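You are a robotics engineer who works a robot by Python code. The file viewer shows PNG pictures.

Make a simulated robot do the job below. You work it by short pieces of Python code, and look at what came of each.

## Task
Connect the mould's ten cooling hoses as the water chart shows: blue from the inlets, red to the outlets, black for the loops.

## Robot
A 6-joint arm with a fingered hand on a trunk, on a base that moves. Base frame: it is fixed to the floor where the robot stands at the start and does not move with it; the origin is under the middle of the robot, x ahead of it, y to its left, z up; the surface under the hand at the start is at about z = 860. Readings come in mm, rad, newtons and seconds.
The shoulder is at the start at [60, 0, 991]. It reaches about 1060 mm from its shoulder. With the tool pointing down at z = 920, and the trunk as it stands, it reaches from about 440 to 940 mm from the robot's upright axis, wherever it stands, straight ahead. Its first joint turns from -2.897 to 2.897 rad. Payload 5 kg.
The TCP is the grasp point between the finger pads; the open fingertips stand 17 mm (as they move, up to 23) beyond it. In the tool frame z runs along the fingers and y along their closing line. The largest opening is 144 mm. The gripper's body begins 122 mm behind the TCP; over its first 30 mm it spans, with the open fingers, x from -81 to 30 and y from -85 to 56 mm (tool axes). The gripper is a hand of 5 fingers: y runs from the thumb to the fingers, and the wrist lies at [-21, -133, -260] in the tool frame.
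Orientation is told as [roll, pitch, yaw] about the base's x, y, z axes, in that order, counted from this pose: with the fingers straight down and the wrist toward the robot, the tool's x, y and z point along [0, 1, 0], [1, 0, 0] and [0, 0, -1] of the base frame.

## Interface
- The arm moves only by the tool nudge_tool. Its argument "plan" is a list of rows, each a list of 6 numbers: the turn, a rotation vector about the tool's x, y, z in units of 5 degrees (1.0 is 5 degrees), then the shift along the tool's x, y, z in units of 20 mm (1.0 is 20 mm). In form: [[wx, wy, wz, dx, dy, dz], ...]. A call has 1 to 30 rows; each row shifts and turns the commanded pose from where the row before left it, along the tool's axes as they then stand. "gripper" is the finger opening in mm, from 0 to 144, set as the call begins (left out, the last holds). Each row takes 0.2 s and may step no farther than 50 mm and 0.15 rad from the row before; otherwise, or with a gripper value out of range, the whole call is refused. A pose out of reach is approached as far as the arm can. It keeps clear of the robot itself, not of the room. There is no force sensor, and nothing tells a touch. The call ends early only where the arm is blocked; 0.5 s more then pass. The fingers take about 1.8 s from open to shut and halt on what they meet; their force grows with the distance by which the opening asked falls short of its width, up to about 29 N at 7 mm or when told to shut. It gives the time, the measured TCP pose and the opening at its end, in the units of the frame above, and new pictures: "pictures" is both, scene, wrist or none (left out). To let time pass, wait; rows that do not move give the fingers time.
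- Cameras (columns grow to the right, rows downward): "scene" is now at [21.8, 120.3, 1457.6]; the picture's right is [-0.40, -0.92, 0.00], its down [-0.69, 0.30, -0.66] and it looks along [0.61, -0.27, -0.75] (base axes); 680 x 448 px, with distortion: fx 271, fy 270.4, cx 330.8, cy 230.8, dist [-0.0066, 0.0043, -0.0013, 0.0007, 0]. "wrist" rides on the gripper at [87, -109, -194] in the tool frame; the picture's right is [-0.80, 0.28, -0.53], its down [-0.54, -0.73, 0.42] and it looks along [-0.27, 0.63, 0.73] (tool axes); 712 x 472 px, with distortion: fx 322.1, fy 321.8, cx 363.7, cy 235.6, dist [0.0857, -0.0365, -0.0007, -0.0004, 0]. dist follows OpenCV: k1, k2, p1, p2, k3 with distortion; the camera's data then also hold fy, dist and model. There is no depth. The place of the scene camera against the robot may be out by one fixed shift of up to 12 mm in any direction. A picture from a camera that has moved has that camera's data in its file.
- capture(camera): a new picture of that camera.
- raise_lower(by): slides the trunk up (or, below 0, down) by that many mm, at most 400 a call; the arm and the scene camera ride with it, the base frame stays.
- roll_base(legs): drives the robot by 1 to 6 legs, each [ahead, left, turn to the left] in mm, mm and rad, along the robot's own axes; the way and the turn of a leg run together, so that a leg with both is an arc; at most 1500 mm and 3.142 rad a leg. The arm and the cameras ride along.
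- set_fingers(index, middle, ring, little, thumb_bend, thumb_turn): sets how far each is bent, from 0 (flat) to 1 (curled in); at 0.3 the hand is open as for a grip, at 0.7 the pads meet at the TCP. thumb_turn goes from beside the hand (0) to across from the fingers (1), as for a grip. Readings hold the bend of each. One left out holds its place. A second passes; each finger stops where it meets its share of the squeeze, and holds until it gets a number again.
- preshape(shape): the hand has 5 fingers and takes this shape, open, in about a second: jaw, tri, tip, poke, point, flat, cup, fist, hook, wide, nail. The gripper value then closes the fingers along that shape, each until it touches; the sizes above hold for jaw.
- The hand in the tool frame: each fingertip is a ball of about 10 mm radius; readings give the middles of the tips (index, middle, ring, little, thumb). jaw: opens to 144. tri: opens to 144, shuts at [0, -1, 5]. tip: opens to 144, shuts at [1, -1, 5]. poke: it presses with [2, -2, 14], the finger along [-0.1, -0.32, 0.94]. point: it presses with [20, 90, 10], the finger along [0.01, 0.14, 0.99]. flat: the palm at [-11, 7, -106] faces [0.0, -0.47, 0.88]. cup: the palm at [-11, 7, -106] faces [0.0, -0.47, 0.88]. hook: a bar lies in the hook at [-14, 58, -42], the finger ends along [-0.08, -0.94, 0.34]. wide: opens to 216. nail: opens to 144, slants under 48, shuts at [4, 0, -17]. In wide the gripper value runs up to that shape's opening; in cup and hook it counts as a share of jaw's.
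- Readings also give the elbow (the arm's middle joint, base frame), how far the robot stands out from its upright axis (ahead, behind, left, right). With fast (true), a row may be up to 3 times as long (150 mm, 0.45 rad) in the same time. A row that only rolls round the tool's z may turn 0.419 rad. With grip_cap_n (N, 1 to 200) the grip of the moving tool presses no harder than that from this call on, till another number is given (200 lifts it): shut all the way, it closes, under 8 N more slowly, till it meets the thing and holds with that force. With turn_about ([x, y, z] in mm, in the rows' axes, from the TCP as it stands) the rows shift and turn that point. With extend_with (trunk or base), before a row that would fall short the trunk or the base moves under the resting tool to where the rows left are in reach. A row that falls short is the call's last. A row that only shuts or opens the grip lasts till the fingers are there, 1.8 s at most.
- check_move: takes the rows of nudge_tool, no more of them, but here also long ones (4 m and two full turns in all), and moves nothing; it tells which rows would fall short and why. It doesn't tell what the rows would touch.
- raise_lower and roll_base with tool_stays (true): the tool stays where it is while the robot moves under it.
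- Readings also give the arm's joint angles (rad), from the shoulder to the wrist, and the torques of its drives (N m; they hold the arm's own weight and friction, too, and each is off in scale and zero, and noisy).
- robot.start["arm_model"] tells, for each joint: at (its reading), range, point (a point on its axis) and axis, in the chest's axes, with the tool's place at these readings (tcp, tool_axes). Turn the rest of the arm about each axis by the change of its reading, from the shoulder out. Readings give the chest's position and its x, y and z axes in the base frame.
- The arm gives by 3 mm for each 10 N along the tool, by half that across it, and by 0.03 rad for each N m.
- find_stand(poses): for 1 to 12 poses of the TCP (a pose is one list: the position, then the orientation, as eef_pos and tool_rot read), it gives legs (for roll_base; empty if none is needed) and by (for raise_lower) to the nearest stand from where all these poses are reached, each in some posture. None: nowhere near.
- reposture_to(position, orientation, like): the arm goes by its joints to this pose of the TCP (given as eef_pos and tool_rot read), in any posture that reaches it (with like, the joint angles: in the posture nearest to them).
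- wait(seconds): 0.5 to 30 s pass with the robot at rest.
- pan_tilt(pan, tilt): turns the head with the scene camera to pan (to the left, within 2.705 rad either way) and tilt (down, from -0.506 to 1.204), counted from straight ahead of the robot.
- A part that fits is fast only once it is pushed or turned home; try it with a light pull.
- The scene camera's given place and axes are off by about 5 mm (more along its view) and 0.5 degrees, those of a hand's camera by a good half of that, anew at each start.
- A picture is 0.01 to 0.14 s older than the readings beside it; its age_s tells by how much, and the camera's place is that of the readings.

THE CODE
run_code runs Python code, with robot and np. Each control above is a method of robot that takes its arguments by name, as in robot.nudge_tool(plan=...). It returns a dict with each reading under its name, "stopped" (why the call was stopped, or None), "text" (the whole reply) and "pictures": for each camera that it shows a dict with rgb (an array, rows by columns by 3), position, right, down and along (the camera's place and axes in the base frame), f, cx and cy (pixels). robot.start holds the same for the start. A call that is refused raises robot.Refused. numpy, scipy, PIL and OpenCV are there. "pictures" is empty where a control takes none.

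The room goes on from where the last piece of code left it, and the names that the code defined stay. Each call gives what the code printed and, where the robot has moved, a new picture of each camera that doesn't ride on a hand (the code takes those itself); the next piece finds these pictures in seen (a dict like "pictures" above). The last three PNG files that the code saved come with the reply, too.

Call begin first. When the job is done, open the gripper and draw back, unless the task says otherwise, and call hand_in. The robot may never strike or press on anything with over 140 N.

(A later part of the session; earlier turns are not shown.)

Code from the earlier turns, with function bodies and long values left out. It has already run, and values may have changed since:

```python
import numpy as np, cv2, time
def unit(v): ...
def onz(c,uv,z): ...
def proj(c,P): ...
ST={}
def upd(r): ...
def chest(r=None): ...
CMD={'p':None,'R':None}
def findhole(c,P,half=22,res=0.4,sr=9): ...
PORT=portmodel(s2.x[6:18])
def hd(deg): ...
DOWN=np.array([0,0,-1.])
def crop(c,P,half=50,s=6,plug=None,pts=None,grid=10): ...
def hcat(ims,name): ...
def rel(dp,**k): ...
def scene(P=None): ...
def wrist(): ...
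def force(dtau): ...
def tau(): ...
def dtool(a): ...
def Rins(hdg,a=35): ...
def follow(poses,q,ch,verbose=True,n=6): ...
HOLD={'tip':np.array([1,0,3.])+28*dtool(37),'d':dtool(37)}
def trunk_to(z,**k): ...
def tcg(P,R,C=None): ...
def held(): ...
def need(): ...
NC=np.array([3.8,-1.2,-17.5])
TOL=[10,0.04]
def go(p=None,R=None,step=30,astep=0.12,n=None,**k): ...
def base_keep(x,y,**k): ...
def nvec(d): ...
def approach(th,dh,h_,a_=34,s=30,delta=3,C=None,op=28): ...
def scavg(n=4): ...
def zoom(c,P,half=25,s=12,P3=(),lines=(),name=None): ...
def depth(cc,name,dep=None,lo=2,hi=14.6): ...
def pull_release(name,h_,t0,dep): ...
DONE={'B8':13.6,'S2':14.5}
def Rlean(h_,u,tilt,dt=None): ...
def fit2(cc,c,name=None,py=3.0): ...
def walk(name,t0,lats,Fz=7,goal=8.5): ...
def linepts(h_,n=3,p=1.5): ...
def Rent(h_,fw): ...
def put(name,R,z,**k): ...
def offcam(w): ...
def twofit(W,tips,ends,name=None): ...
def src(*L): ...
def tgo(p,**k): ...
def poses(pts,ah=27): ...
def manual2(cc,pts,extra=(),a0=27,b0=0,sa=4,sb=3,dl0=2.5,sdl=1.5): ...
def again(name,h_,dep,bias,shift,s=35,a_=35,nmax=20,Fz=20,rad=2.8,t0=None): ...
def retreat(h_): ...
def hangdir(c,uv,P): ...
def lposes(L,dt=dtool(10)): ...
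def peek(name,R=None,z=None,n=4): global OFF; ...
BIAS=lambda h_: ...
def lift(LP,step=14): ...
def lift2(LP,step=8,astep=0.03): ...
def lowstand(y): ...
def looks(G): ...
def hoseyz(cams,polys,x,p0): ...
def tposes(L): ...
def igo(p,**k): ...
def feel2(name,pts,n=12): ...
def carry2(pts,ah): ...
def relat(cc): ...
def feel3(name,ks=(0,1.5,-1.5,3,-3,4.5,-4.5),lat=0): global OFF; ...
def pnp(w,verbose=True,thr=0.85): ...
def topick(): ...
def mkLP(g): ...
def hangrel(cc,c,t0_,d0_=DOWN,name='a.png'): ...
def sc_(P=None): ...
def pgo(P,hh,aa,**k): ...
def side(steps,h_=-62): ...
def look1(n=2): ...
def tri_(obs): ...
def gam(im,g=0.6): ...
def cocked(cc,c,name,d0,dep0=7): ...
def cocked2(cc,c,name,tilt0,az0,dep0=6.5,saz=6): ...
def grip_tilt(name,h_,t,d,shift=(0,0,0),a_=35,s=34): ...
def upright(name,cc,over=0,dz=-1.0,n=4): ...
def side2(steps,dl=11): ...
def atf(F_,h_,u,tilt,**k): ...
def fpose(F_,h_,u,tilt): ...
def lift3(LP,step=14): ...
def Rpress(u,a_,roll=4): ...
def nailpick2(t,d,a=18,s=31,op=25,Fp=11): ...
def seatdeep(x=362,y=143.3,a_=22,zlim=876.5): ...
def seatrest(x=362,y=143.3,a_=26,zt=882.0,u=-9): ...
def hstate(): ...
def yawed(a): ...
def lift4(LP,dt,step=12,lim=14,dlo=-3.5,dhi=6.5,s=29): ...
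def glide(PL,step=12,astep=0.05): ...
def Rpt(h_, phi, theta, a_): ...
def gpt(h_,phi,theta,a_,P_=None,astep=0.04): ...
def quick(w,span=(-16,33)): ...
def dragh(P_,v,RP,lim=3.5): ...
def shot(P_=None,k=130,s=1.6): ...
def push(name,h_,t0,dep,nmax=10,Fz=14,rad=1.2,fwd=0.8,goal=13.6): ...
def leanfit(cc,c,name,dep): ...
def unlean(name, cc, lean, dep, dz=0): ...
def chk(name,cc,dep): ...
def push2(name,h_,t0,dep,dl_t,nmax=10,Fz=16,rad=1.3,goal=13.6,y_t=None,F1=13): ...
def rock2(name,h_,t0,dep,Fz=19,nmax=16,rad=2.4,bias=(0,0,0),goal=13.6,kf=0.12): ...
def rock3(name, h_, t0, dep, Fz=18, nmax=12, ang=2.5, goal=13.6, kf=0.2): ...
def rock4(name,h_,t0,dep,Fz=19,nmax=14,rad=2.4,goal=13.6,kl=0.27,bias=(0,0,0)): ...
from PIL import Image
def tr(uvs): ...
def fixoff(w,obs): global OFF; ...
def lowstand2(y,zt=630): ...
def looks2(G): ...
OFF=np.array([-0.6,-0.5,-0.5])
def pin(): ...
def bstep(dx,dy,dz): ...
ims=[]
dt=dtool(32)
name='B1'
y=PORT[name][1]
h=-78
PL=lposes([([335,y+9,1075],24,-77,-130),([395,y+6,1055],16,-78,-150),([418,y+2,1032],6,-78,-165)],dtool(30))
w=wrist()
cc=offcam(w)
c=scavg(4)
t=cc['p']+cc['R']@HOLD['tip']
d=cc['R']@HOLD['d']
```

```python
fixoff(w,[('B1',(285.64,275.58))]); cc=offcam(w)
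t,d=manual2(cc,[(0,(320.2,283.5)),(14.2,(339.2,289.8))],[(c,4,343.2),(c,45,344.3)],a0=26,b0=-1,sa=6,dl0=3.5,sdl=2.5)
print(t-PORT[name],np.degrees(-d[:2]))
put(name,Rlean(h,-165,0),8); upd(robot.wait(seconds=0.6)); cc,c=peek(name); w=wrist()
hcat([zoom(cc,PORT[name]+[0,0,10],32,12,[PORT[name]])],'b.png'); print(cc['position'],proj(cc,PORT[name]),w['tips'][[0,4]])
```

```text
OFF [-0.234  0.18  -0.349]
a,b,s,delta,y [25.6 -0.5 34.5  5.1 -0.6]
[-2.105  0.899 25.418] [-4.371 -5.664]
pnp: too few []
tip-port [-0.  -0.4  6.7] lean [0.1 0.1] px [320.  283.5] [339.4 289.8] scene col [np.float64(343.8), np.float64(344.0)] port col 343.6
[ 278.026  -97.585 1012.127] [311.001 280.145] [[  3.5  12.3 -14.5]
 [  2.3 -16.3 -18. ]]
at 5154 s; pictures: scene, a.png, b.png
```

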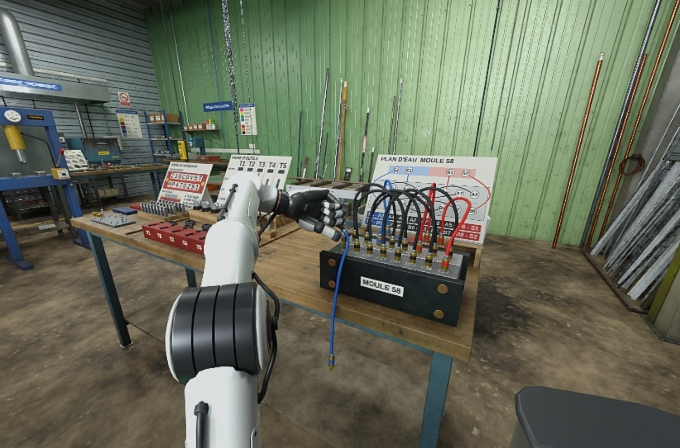

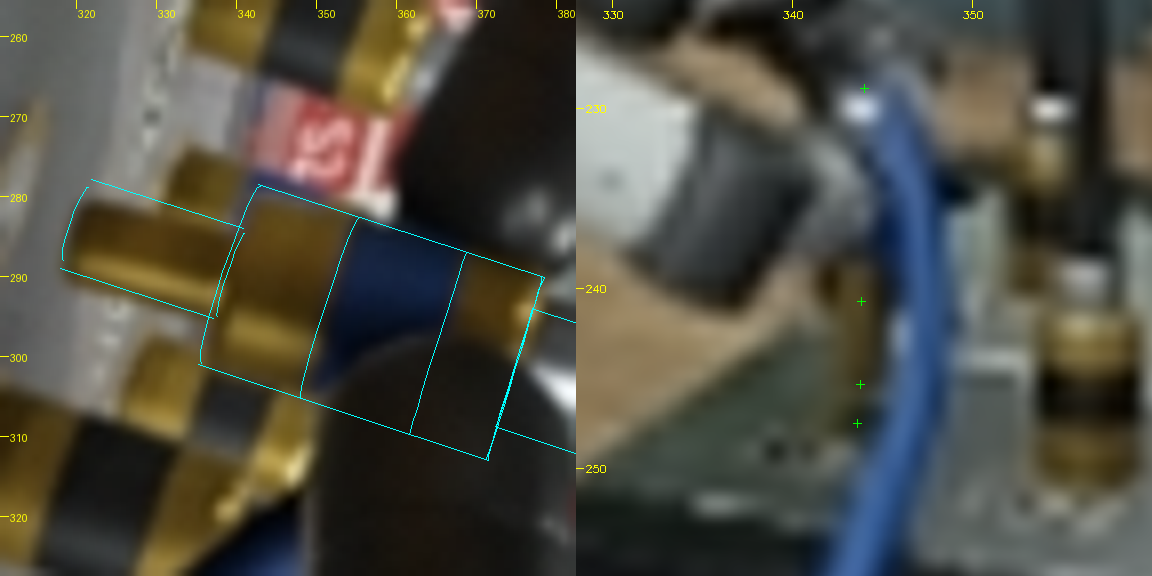

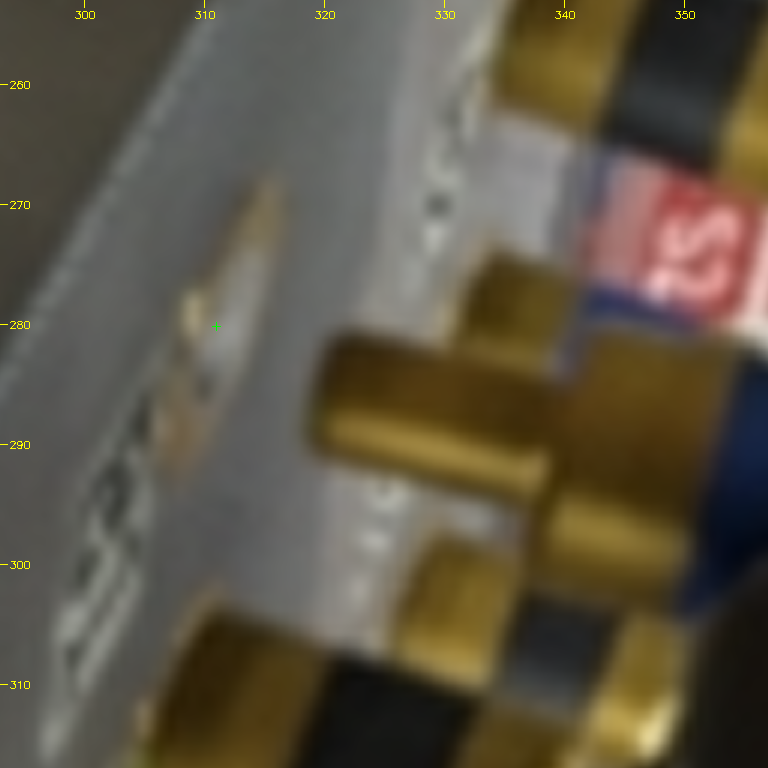

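```python
fixoff(w,[('B1',(311.5,280.4))]); cc=offcam(w)
t,d=manual2(cc,[(0,(320.0,285.6)),(14.2,(339.0,290.8))],[(c,4,343.3),(c,45,343.9)],a0=25.5,b0=-2,dl0=5)
print(t-PORT[name],np.degrees(-d[:2]))
put(name,Rlean(h,-165,0),6)
t0=feel2(name,linepts(h),8)
cc,c=peek(name)
```

```text
OFF [-0.236  0.266 -0.717]
a,b,s,delta,y [25.4 -3.4 34.2  4.7 -0.8]
[-1.84  -0.184  6.673] [2.988 0.556]
touch [3.1 0.9 2.7] [ 1.   1.3 -3.9] mean xy [0.2 0.5]
pnp: too few []
tip-port [ 1.   1.3 -3.9] lean [-0.1 -0. ] px [319.6 285.4] [339.4 290.9] scene col [np.float64(343.4), np.float64(343.6)] port col 343.6
at 5167 s; pictures: scene, a.png
```

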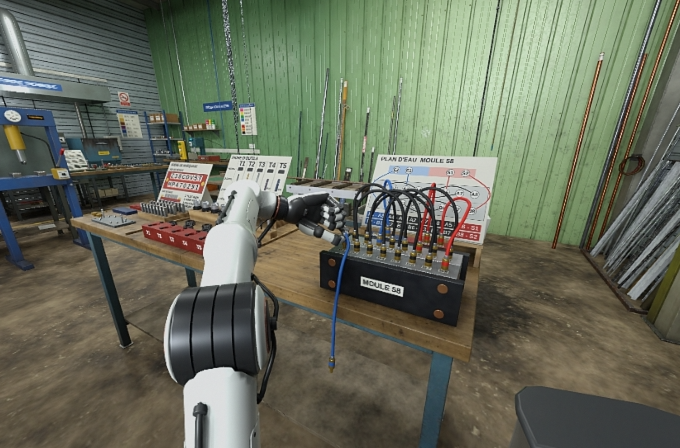

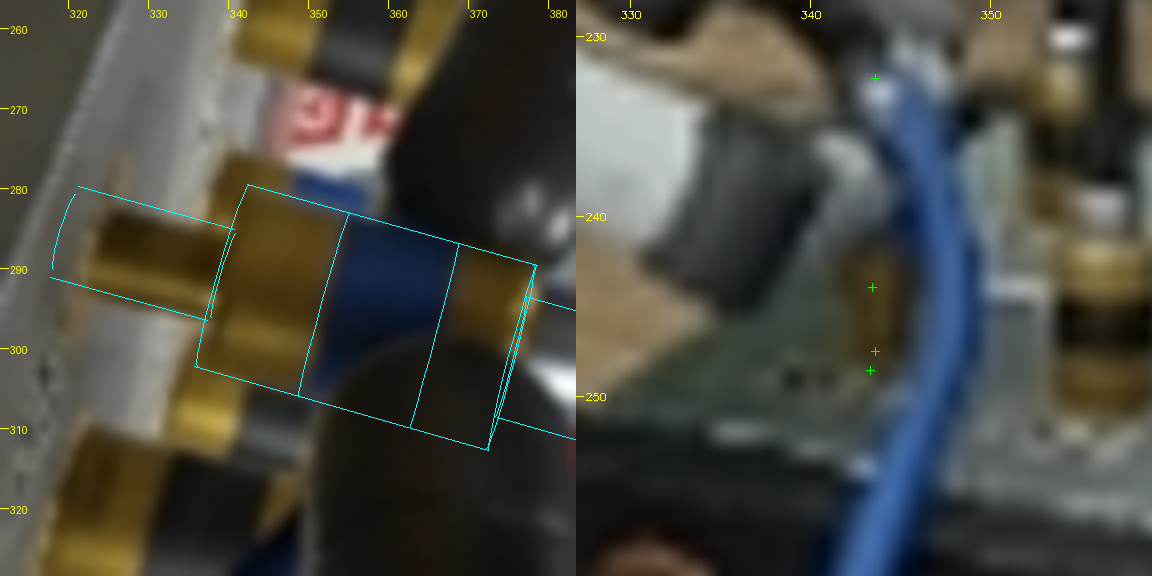

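```python
F,cc=walk(name,t0,[(0,0),(-0.5,0),(-1,0),(-1.5,0.5),(-1.5,-1),(-2.5,0),(-1.5,1),(-1.5,0)],Fz=8,goal=8.5)
w=wrist(); cc=offcam(w); dep,t,d=depth(cc,name,5.5); print(dep,w['tips'][[0,4]])
g=cc['R'].T@(PORT[name]+[0,0,25]-cc['p'])-NC; print('delta',g@nvec(cc['R'].T@DOWN),g)
hcat([crop(cc,t-20*d,36,8,(t,d))],'a.png')
```

```text
[0 0] F [2.9 2.2 4.4] tip [ 0.1  0.5 -4.3] sep 28.4
[-0.5  0. ] F [4.7 1.6 5. ] tip [ 1.5  0.8 -4.7] sep 29.0
[-1  0] F [6.5 2.1 6.6] tip [ 0.9  0.4 -5.6] sep 29.0
[-1.5  0.5] F [6.6 2.2 5.3] tip [ 0.3  0.7 -7.3] sep 29.0
[-1.5 -1. ] F [6.9 3.1 5.7] tip [ 0.1 -0.3 -8. ] sep 29.3
[-2.5  0. ] F [7.8 2.4 7.2] tip [-0.6  1.4 -7.8] sep 29.3
[-1.5  1. ] F [5.  1.7 6.3] tip [-0.6  1.5 -8.7] sep 29.3
8.344653509290879 [[  4.3  13.1 -15. ]
 [  2.3 -16.2 -17.6]]
delta 6.3555096070417045 [-2.24   1.028  5.939]
at 5174 s; pictures: scene, a.png
```

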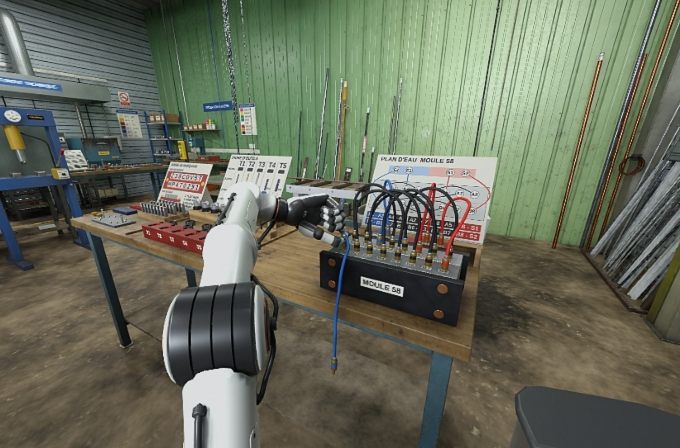

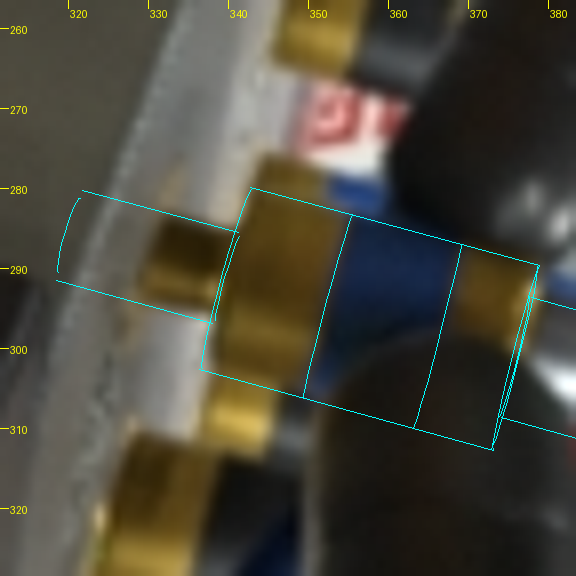

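```python
F=force(tau()-t0); rel([1.0,0,F[2]*0.45],n=2); go(gripper=24); upd(robot.wait(seconds=0.8))
def regrip_nail(name,h,dep,a_=32,s=33,dl=1.0):
    R=Rins(h,a_); G=PORT[name]+[0,0,s-dep]-dl*hd(h)+1.0*hd(h+90)
    go(tcg(G,R,NC)-OFF,R,step=4,astep=0.03); upd(robot.wait(seconds=0.5))
    w=wrist(); cc=offcam(w); e=cc['p']+cc['R']@NC-G; print('err',e.round(1))
    if np.linalg.norm(e)>1.0: rel(-0.8*e)
    w=wrist(); cc=offcam(w); dep,t,d=depth(cc,name,dep); print('stands',dep,np.degrees(-d[:2]).round(1)); i0=crop(cc,t-20*d,36,8,(t,d))
    t0=tau(); go(gripper=0,grip_cap_n=200); upd(robot.wait(seconds=0.5)); need(); w=wrist(); cc=offcam(w)
    HOLD['tip']=cc['R'].T@(PORT[name]+[0,0,-dep]-cc['p']); HOLD['d']=cc['R'].T@DOWN
    print('closed',held(),force(tau()-t0).round(1),w['tips'][[0,4]].ravel()); return t0,dep,i0
t0,dep,i0=regrip_nail(name,h,dep)
dep,F,cc,t,d=push2(name,h,t0,dep,1.2,y_t=0.5,rad=1.9,nmax=14,F1=14,Fz=18)
hcat([i0,crop(cc,t-20*d,36,8,(t,d))],'a.png')
```

```text
err [-1.   1.1 -0.5]
stands 6.858977380067472 [-0.9  0.4]
closed 28.6 [-0.3 -0.8 -1.8] [  5.8  10.8 -16.5   3.5 -17.8 -17.7]
B1 [4 1 2] 7.0/7.3 d1.3 y-0.1 s29.0 | [ 6 -2  6] 7.1/7.6 d1.8 y0.1 s28.8 | [8 3 8] 6.8/7.3 d2.0 y1.3 s29.0 | [11  4 13] 7.1/8.0 d1.2 y3.3 s29.0 | [ 3  1 14] 6.6/7.5 d1.6 y2.8 s29.0 | [ 3  4 15] 6.6/7.6 d0.4 y2.5 s29.3 | [ 3  1 12] 7.2/8.2 d1.4 y1.9 s28.4 | [-2  1 14] 6.4/7.6 d1.2 y1.3 s28.4 | [ 3  1 14] 6.9/8.2 d1.2 y1.4 s29.0 | [ 2 -2 14] 6.9/8.2 d1.3 y1.3 s29.4 | [ 5  2 14] 6.9/8.3 d1.3 y1.5 s28.3 | [ 9  3 15] 7.6/8.8 d1.4 y2.7 s28.3 | [ 5  4 13] 7.7/8.9 d1.4 y2.5 s28.3 | [ 5  6 13] 7.5/8.6 d0.9 y2.4 s28.4
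at 5192 s; pictures: scene, a.png
```

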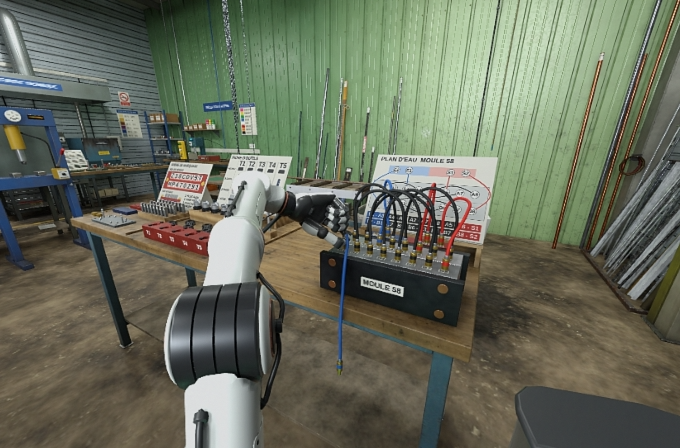

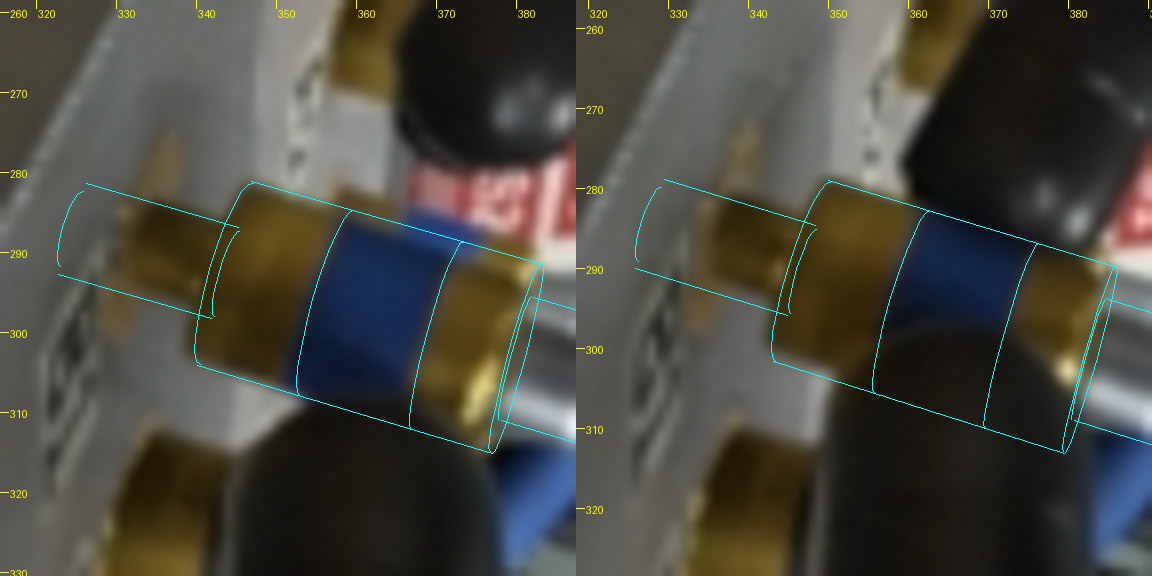

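```python
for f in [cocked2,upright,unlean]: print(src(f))
F=force(tau()-t0); rel([0,0,(F[2]-4)*0.5],n=2); print(force(tau()-t0).round(1))
w=wrist(); cc=offcam(w); c=scavg(4)
P=PORT[name]
hcat([zoom(cc,P+[0,0,15],36,10,[P,P+[0,0,7],P+[0,0,33]]),zoom(c,P+[0,0,15],16,20,[P,P+[0,0,40]])],'a.png')
```

```text
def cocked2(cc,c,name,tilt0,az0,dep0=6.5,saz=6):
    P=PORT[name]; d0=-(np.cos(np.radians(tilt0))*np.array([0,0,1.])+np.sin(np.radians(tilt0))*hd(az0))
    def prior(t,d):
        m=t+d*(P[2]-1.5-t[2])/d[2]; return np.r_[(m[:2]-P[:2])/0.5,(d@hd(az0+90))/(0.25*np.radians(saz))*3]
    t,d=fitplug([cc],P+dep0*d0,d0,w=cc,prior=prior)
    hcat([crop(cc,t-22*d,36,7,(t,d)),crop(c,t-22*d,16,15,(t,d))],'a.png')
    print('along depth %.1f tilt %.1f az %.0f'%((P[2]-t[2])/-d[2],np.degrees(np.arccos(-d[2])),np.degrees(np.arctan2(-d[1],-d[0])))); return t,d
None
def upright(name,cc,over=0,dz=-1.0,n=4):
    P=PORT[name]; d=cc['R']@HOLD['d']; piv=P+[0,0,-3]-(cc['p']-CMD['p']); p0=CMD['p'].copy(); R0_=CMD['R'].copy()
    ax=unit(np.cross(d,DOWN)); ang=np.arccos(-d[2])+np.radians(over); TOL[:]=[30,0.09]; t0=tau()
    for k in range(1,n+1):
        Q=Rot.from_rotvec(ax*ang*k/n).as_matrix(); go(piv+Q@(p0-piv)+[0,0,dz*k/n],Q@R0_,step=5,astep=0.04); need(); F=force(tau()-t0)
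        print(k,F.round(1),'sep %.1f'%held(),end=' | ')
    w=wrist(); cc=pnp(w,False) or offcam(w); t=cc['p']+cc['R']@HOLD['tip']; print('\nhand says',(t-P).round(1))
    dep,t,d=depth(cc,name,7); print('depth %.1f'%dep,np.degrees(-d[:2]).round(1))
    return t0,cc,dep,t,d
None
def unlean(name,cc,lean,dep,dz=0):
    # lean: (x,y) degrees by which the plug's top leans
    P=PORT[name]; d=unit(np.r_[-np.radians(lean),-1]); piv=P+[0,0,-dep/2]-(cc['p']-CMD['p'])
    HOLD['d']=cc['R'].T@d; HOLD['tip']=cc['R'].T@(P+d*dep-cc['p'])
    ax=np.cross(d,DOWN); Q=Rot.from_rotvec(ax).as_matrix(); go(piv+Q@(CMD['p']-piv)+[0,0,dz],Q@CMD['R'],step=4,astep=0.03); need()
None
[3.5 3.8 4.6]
at 5192 s; pictures: scene, a.png
```

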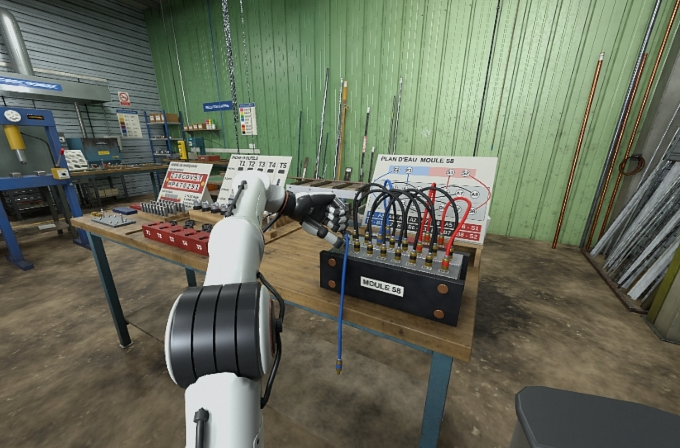

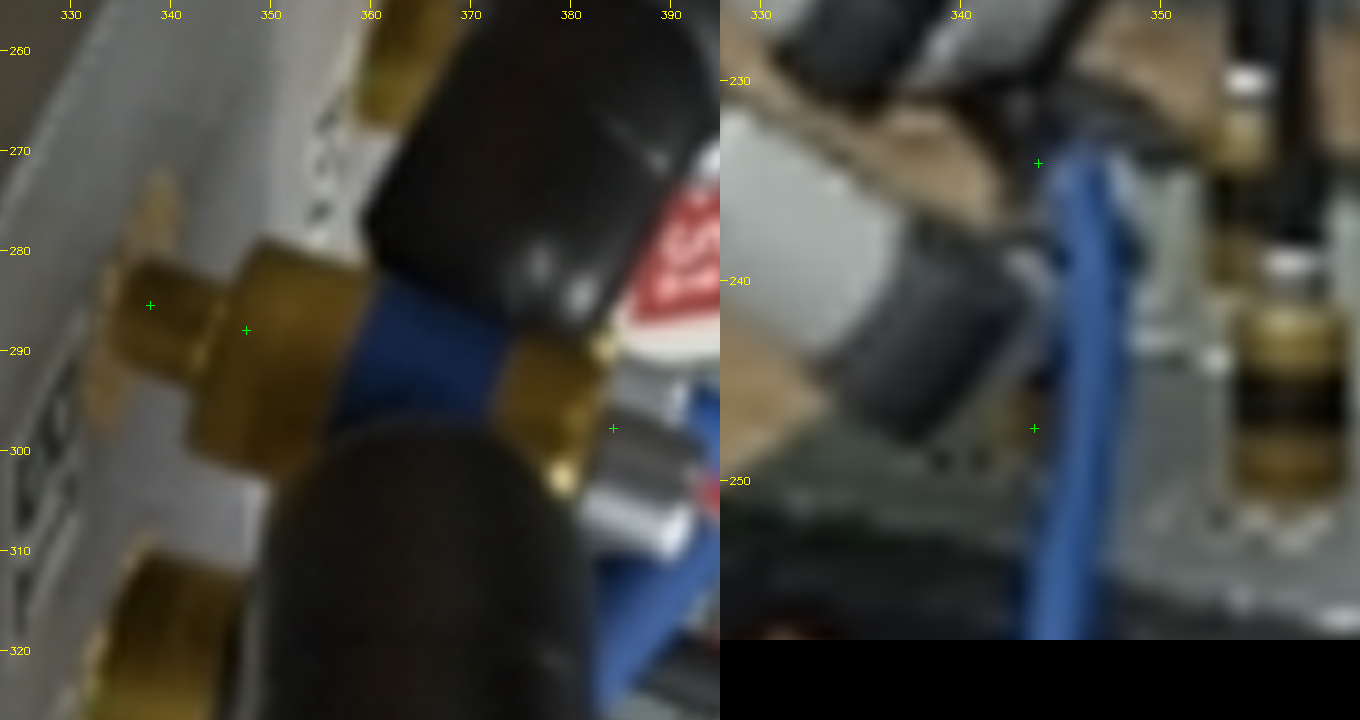

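```python
ims=[]
for k in range(4):
    rel([0.5,1.3,-0.3]); F=force(tau()-t0); upd(robot.wait(seconds=0.5)); w=wrist(); cc=offcam(w); dep,t,d=depth(cc,name,dep); print(F.round(1),'%.1f'%dep,held())
    ims.append(zoom(cc,P+[0,0,15],36,5,[P,P+[0,0,7],P+[0,0,33]]))
c=scavg(4); hcat(ims+[zoom(c,P+[0,0,15],12,15,[P,P+[0,0,40]])],'a.png')
```

```text
[2.2 2.8 3.4] 7.9 28.299999999999997
[ 2.  -0.   5.4] 7.9 28.299999999999997
[-0.7 -0.3  5.9] 7.1 29.0
[-2.3 -2.5  7.5] 7.1 29.0
at 5196 s; pictures: scene, a.png
```

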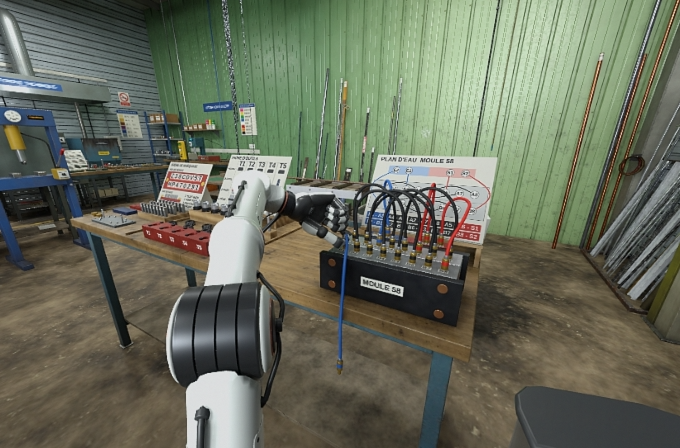

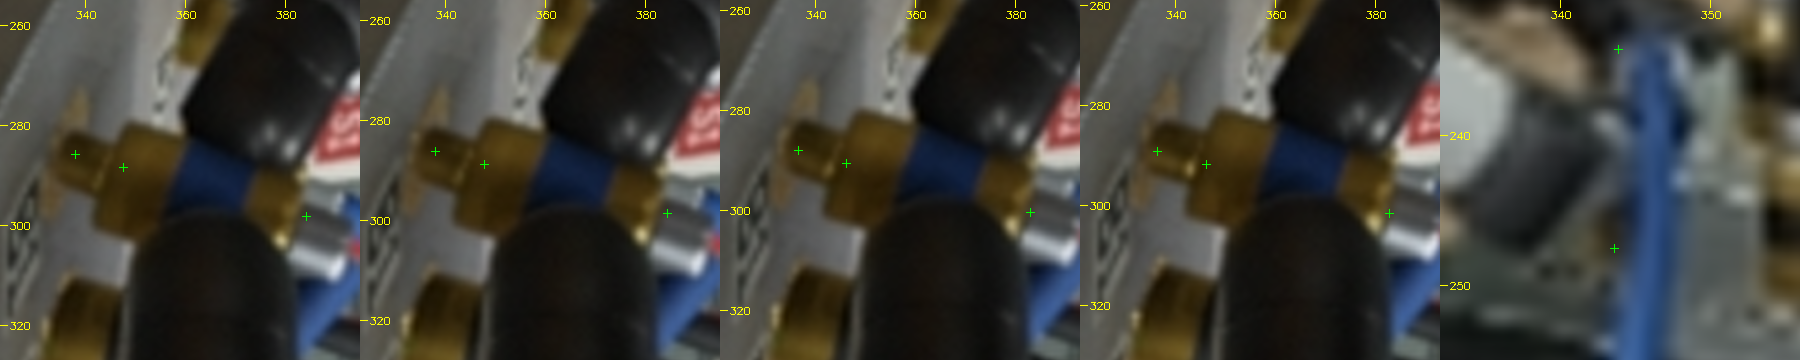

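```python
ims=[]
for dp in ([0,0,2.0],[0.3,1.0,1.5],[0.3,1.0,0.3],[0,0.5,-1.5]):
    rel(dp); F=force(tau()-t0); upd(robot.wait(seconds=0.5)); w=wrist(); cc=offcam(w); dep,t,d=depth(cc,name,dep); print(F.round(1),'%.1f'%dep,held(),(cc['p']+cc['R']@NC-P).round(1))
    ims.append(zoom(cc,P+[0,0,15],36,5,[P,P+[0,0,7],P+[0,0,33]]))
c=scavg(4); hcat(ims+[zoom(c,P+[0,0,15],12,15,[P,P+[0,0,40]])],'a.png')
```

```text
[-0.8 -2.9  4.7] 7.9 29.0 [-0.9  1.5 22.1]
[-0.6 -5.3  1.1] 6.8 29.0 [-0.   2.4 23.4]
[-1.8 -6.1  1.5] 6.7 29.0 [-0.   2.8 23.6]
[-1.7 -7.1  4.8] 7.1 28.9 [-0.8  3.5 23.1]
at 5200 s; pictures: scene, a.png
```

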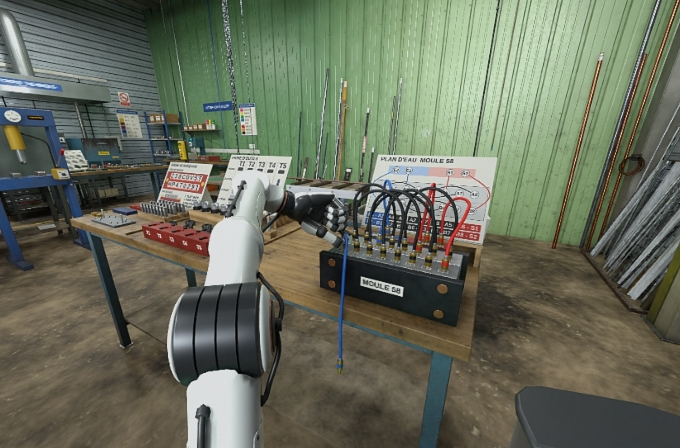

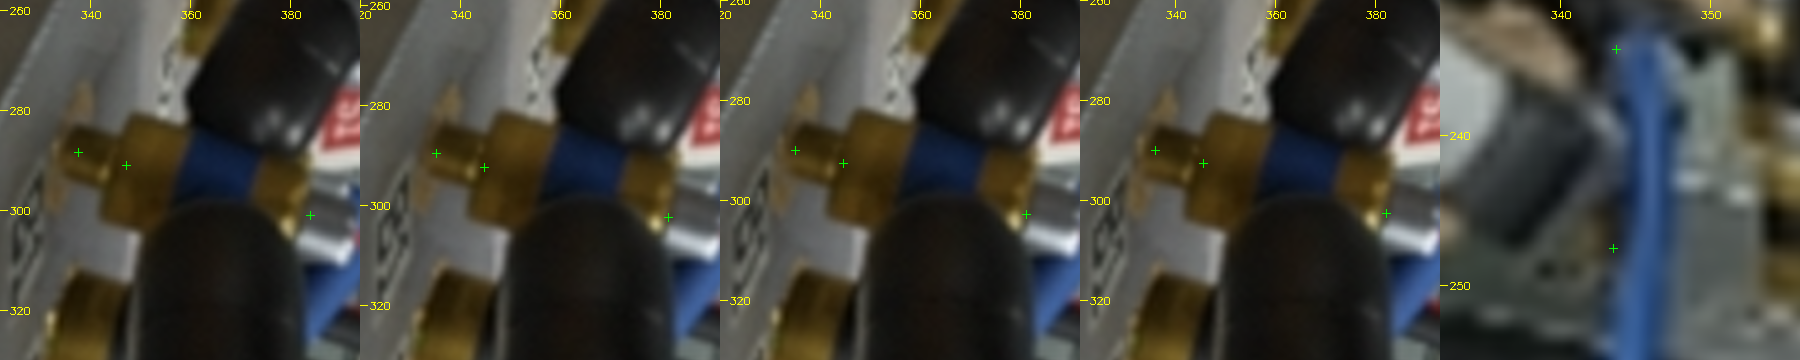

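```python
def walkv(name,t0,lats,dep,Fz=10,goal=13.6):
    TOL[:]=[30,0.09]; F=force(tau()-t0); Pn=CMD['p'].copy(); zc=Pn[2]
    for l in lats:
        zc-=np.clip((Fz-F[2])*0.45,-1.5,2.0); p=Pn+[l[0],l[1],0]; p[2]=zc; go(p); F=force(tau()-t0); need()
        w=wrist(); cc=offcam(w); dep,t,d=depth(cc,name,dep)
        print(np.round(l[:2],1),'F',F.round(1),'dep %.1f'%dep,'NC',(cc['p']+cc['R']@NC-PORT[name]).round(1),'sep %.1f'%held())
        if dep>goal or held()<26.5: break
    return dep,F,cc,t,d
dep,F,cc,t,d=walkv(name,t0,[(0,0),(0,0),(-1,0),(-2,0),(-2,1),(-2,-1),(-1,-1.5),(-2.5,-1)],dep,Fz=12)
hcat([zoom(cc,P+[0,0,15],36,10,[P,P+[0,0,7],P+[0,0,33]])],'a.png')
```

```text
[0 0] F [-1.1 -6.   6.8] dep 7.2 NC [-0.7  3.5 23. ] sep 29.3
[0 0] F [ 1.3 -5.1  9.9] dep 7.8 NC [ 0.2  3.9 21.8] sep 29.3
[-1  0] F [ 2.  -5.8 10.2] dep 8.3 NC [-0.4  4.5 21.3] sep 29.3
[-2  0] F [ 4.1 -4.4 10.5] dep 8.3 NC [-0.7  4.2 21. ] sep 29.3
[-2  1] F [ 3.1 -4.5 11.1] dep 9.0 NC [-1.7  4.6 20.4] sep 29.3
[-2 -1] F [ 5.7 -2.4 12.7] dep 8.5 NC [-1.4  3.5 20.6] sep 29.3
[-1.  -1.5] F [ 1.6 -0.9 10.8] dep 8.4 NC [-1.   3.2 20.8] sep 29.3
[-2.5 -1. ] F [ 3.  -2.8 10.6] dep 8.4 NC [-1.1  3.4 20.8] sep 29.3
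at 5204 s; pictures: scene, a.png
```

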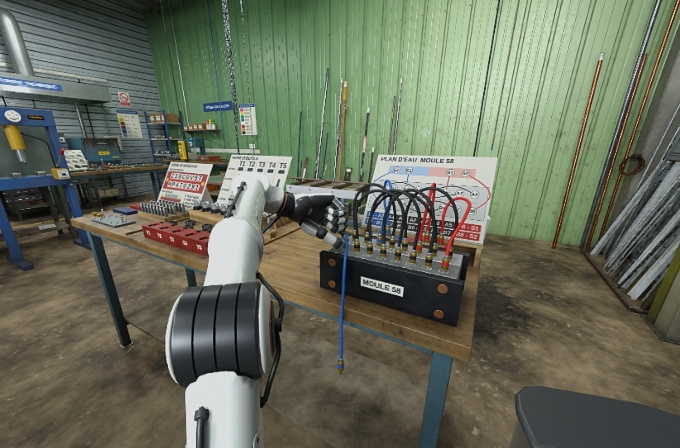

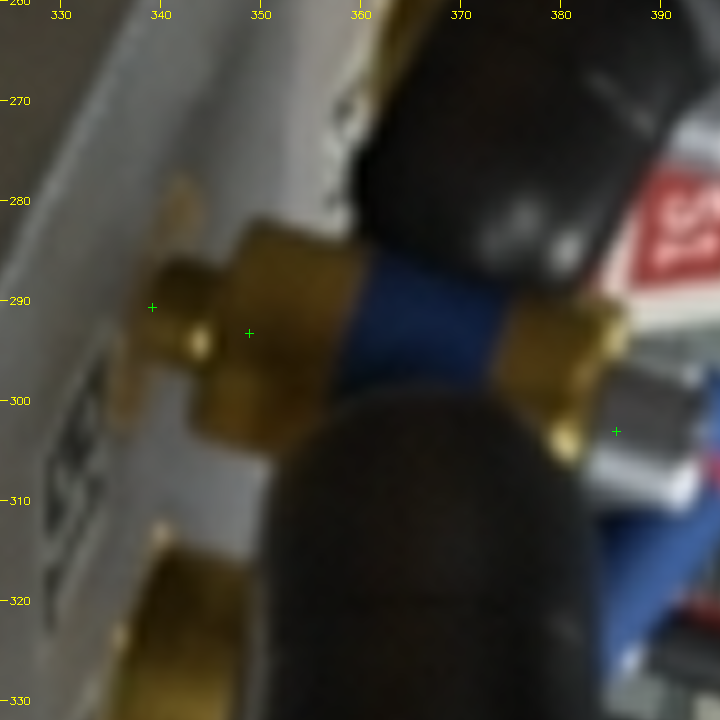

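```python
dep,F,cc,t,d=walkv(name,t0,[(0,1),(0,1),(0,1),(0,2.5),(0,1),(-1.8,1),(0,1),(0,-0.8),(0,1),(1.8,1),(0,1),(-1,2.5)],dep,Fz=18)
hcat([zoom(cc,P+[0,0,15],36,10,[P,P+[0,0,7],P+[0,0,33]])],'a.png')
```

```text
[0 1] F [ 4.8 -3.6 14.2] dep 8.7 NC [-1.3  3.9 20.3] sep 29.3
[0 1] F [ 5.5 -3.1 15.4] dep 10.3 NC [-2.4  3.7 18.6] sep 28.2
[0 1] F [ 4.3 -3.  12. ] dep 13.2 NC [-2.4  4.2 15.7] sep 28.2
[0.  2.5] F [ 3.1 -4.3 13.9] dep 14.0 NC [-1.6  4.6 14.7] sep 28.2
at 5206 s; pictures: scene, a.png
```

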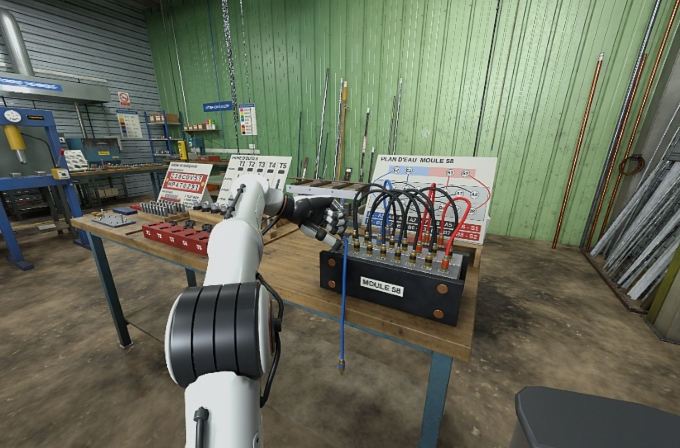

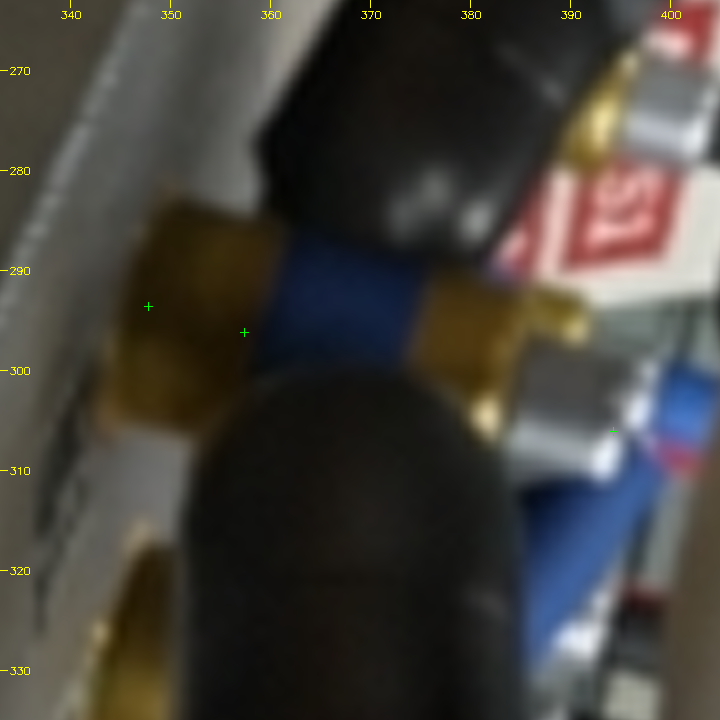

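```python
rel([0,-1,-1.5]); print(force(tau()-t0).round(1),held())
F=force(tau()-t0); rel([0.8,0,F[2]*0.5],n=2)
i0=pull_release(name,h,t0,14.0)
rel(-35*hd(h)+[-20,0,25],step=10); upd(robot.wait(seconds=0.6))
w=wrist(); cc=offcam(w); Image.fromarray(w['rgb']).save('b.png')
ims=[i0]
for nm in ['B1','B2','A1']:
    dep,t,d=depth(cc,nm,13.5); print(nm,dep); ims.append(crop(cc,t-22*d,32,7,(t,d)))
hcat(ims,'a.png'); print(PORT['E2'],PORT['E1'])
```

```text
[ 2.8 -1.2 16.5] 28.2
pull [ 2.2 -2.6 -7.9] depth 13.9
B1 free: depth 14.3
B1 13.349619206906937
B2 13.283939085350653
A1 13.72297578191592
[ 588.192 -302.794  970.384] [ 588.289 -342.905  970.384]
at 5213 s; pictures: scene, b.png, a.png
```

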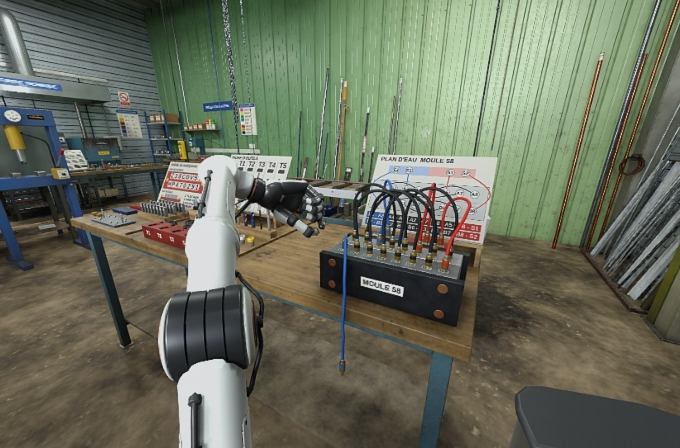

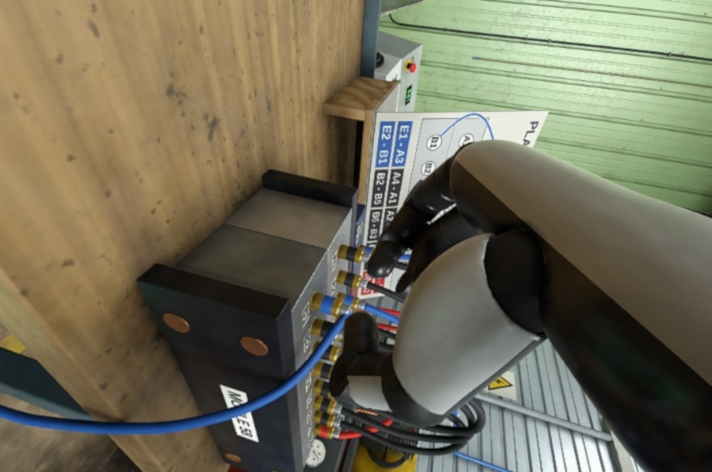

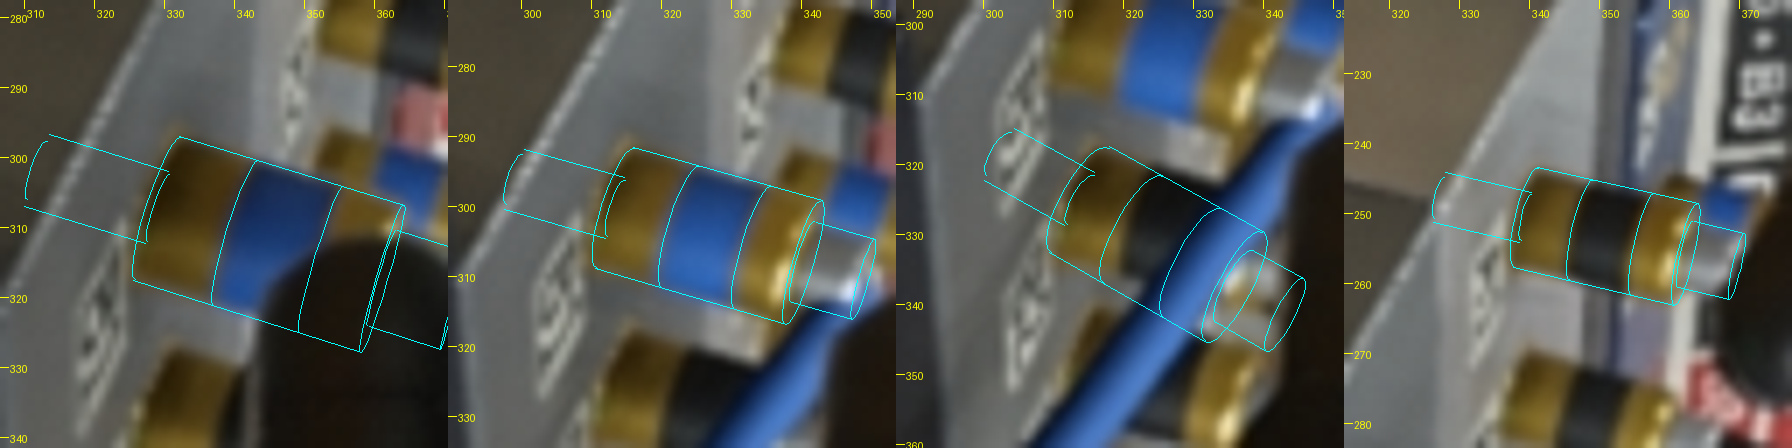

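```python
DONE['B1']=14.2
c=scene(); print(onz(c,(342.3,375),680) if True else None)
go([370,-230,1085],Rins(-60,35),step=15,astep=0.06)
lowstand2(-330,591)
rel([-35,0,-40],step=15); c=scene(); hcat([zoom(c,[285,-330,760],60,7,[[282,-330,680]])],'a.png')
```

```text
[ 274.321 -346.696  680.   ]
tool will be at [ 247.1 -281. ]
[ 248.5 -278.1  925.1] [-296.5, -580.7, 1.849] [-295.6, -580.7, 592.9]
at 5225 s; pictures: scene, a.png
```

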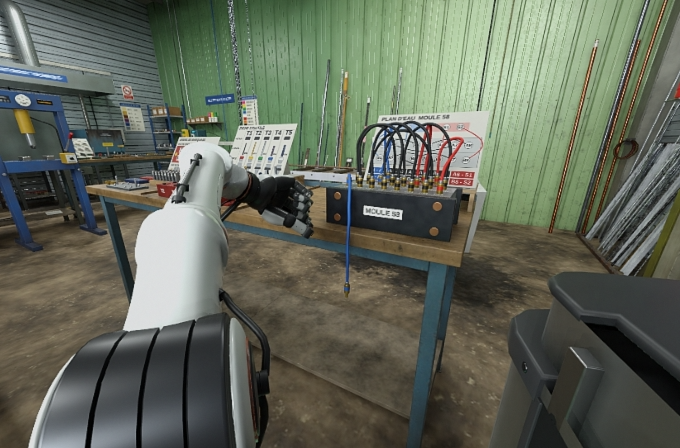

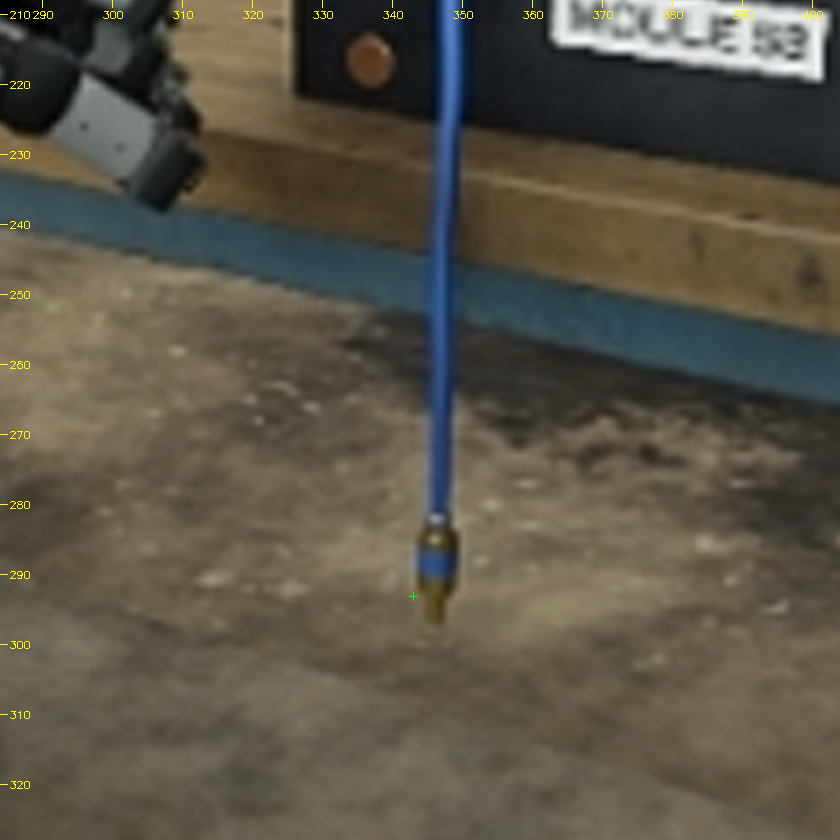

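```python
p=onz(c,(346,296.8),676); print(p)
G=np.array([280,-343,684.]); W=looks2(G)
```

```text
[ 274.761 -343.299  676.   ]
at 5231 s; pictures: scene, a.png
```

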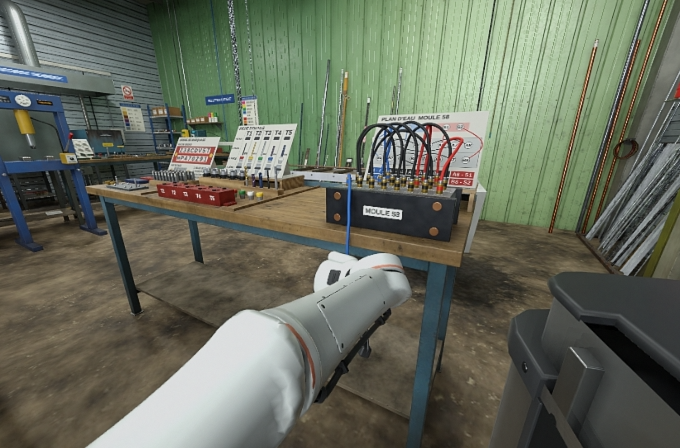

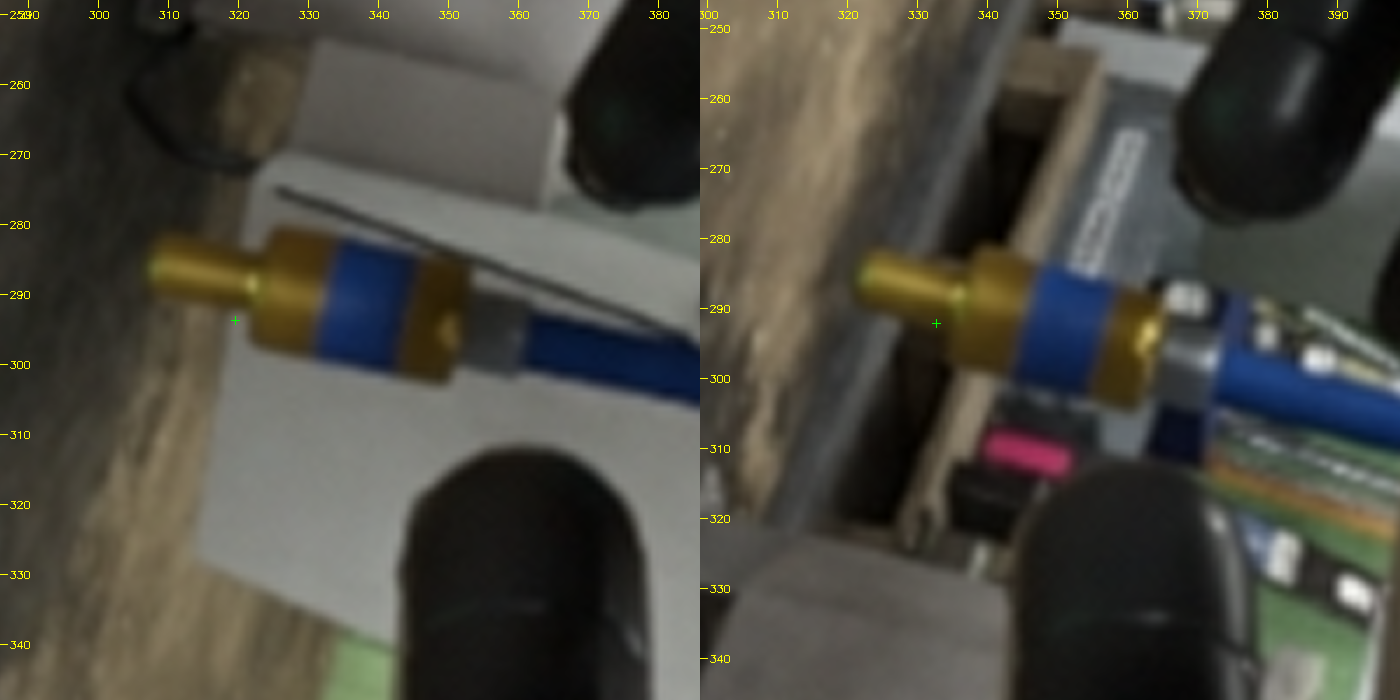

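```python
t,d=twofit(W,[(307.5,286),(322,285.5)],[(360.5,296.5),(373,299)],name='b.png'); print(t,d)
lean=np.degrees(-d[0]); d_=unit(d*[1,0.5,1]); t_=t-32*d+32*d_
w,i0=approach(t_,d_,0,a_=31-lean,s=32.5,delta=1.8,C=NC,op=26); upd(robot.wait(seconds=1.0)); w=wrist(); i0=crop(w,t-20*d,36,6,(t,d))
go(gripper=0,grip_cap_n=5); upd(robot.wait(seconds=0.7)); need(); go(grip_cap_n=200); upd(robot.wait(seconds=0.7)); need()
w=wrist(); i1=fit2(w,None); hcat([i0,i1],'a.png'); print(held(),w['tips'][[0,4]],ST['r']['joint angles'])
```

```text
fit tip [ 280.843 -338.989  671.708] d [-0.098 -0.051 -0.994] rms 0.61 sd [0.293 0.135 0.13  0.008 0.013]
len 47.9 pinch [ 283.9 -337.4  702.5]
[ 280.843 -338.989  671.708] [-0.098 -0.051 -0.994]
trim [ 1.718 -0.755 -0.504] [ 0.002  0.006 -0.003]
before: delta 1.6 y -2.2 tips [  3.3  23.8 -15.1   2.8 -25.2 -18.2]
in hand: tip [32.971 -4.259 -3.092] a 23.8 b -6.7 s 32.6 off [-0.49   0.732  1.324] lean [6.8 8.1]
29.799999999999997 [[  7.   13.6 -15.8]
 [  3.4 -16.2 -19.4]] [1.702, -0.106, 0.0, 2.007, 1.108, 0.627, -2.899]
at 5239 s; pictures: scene, b.png, a.png
```

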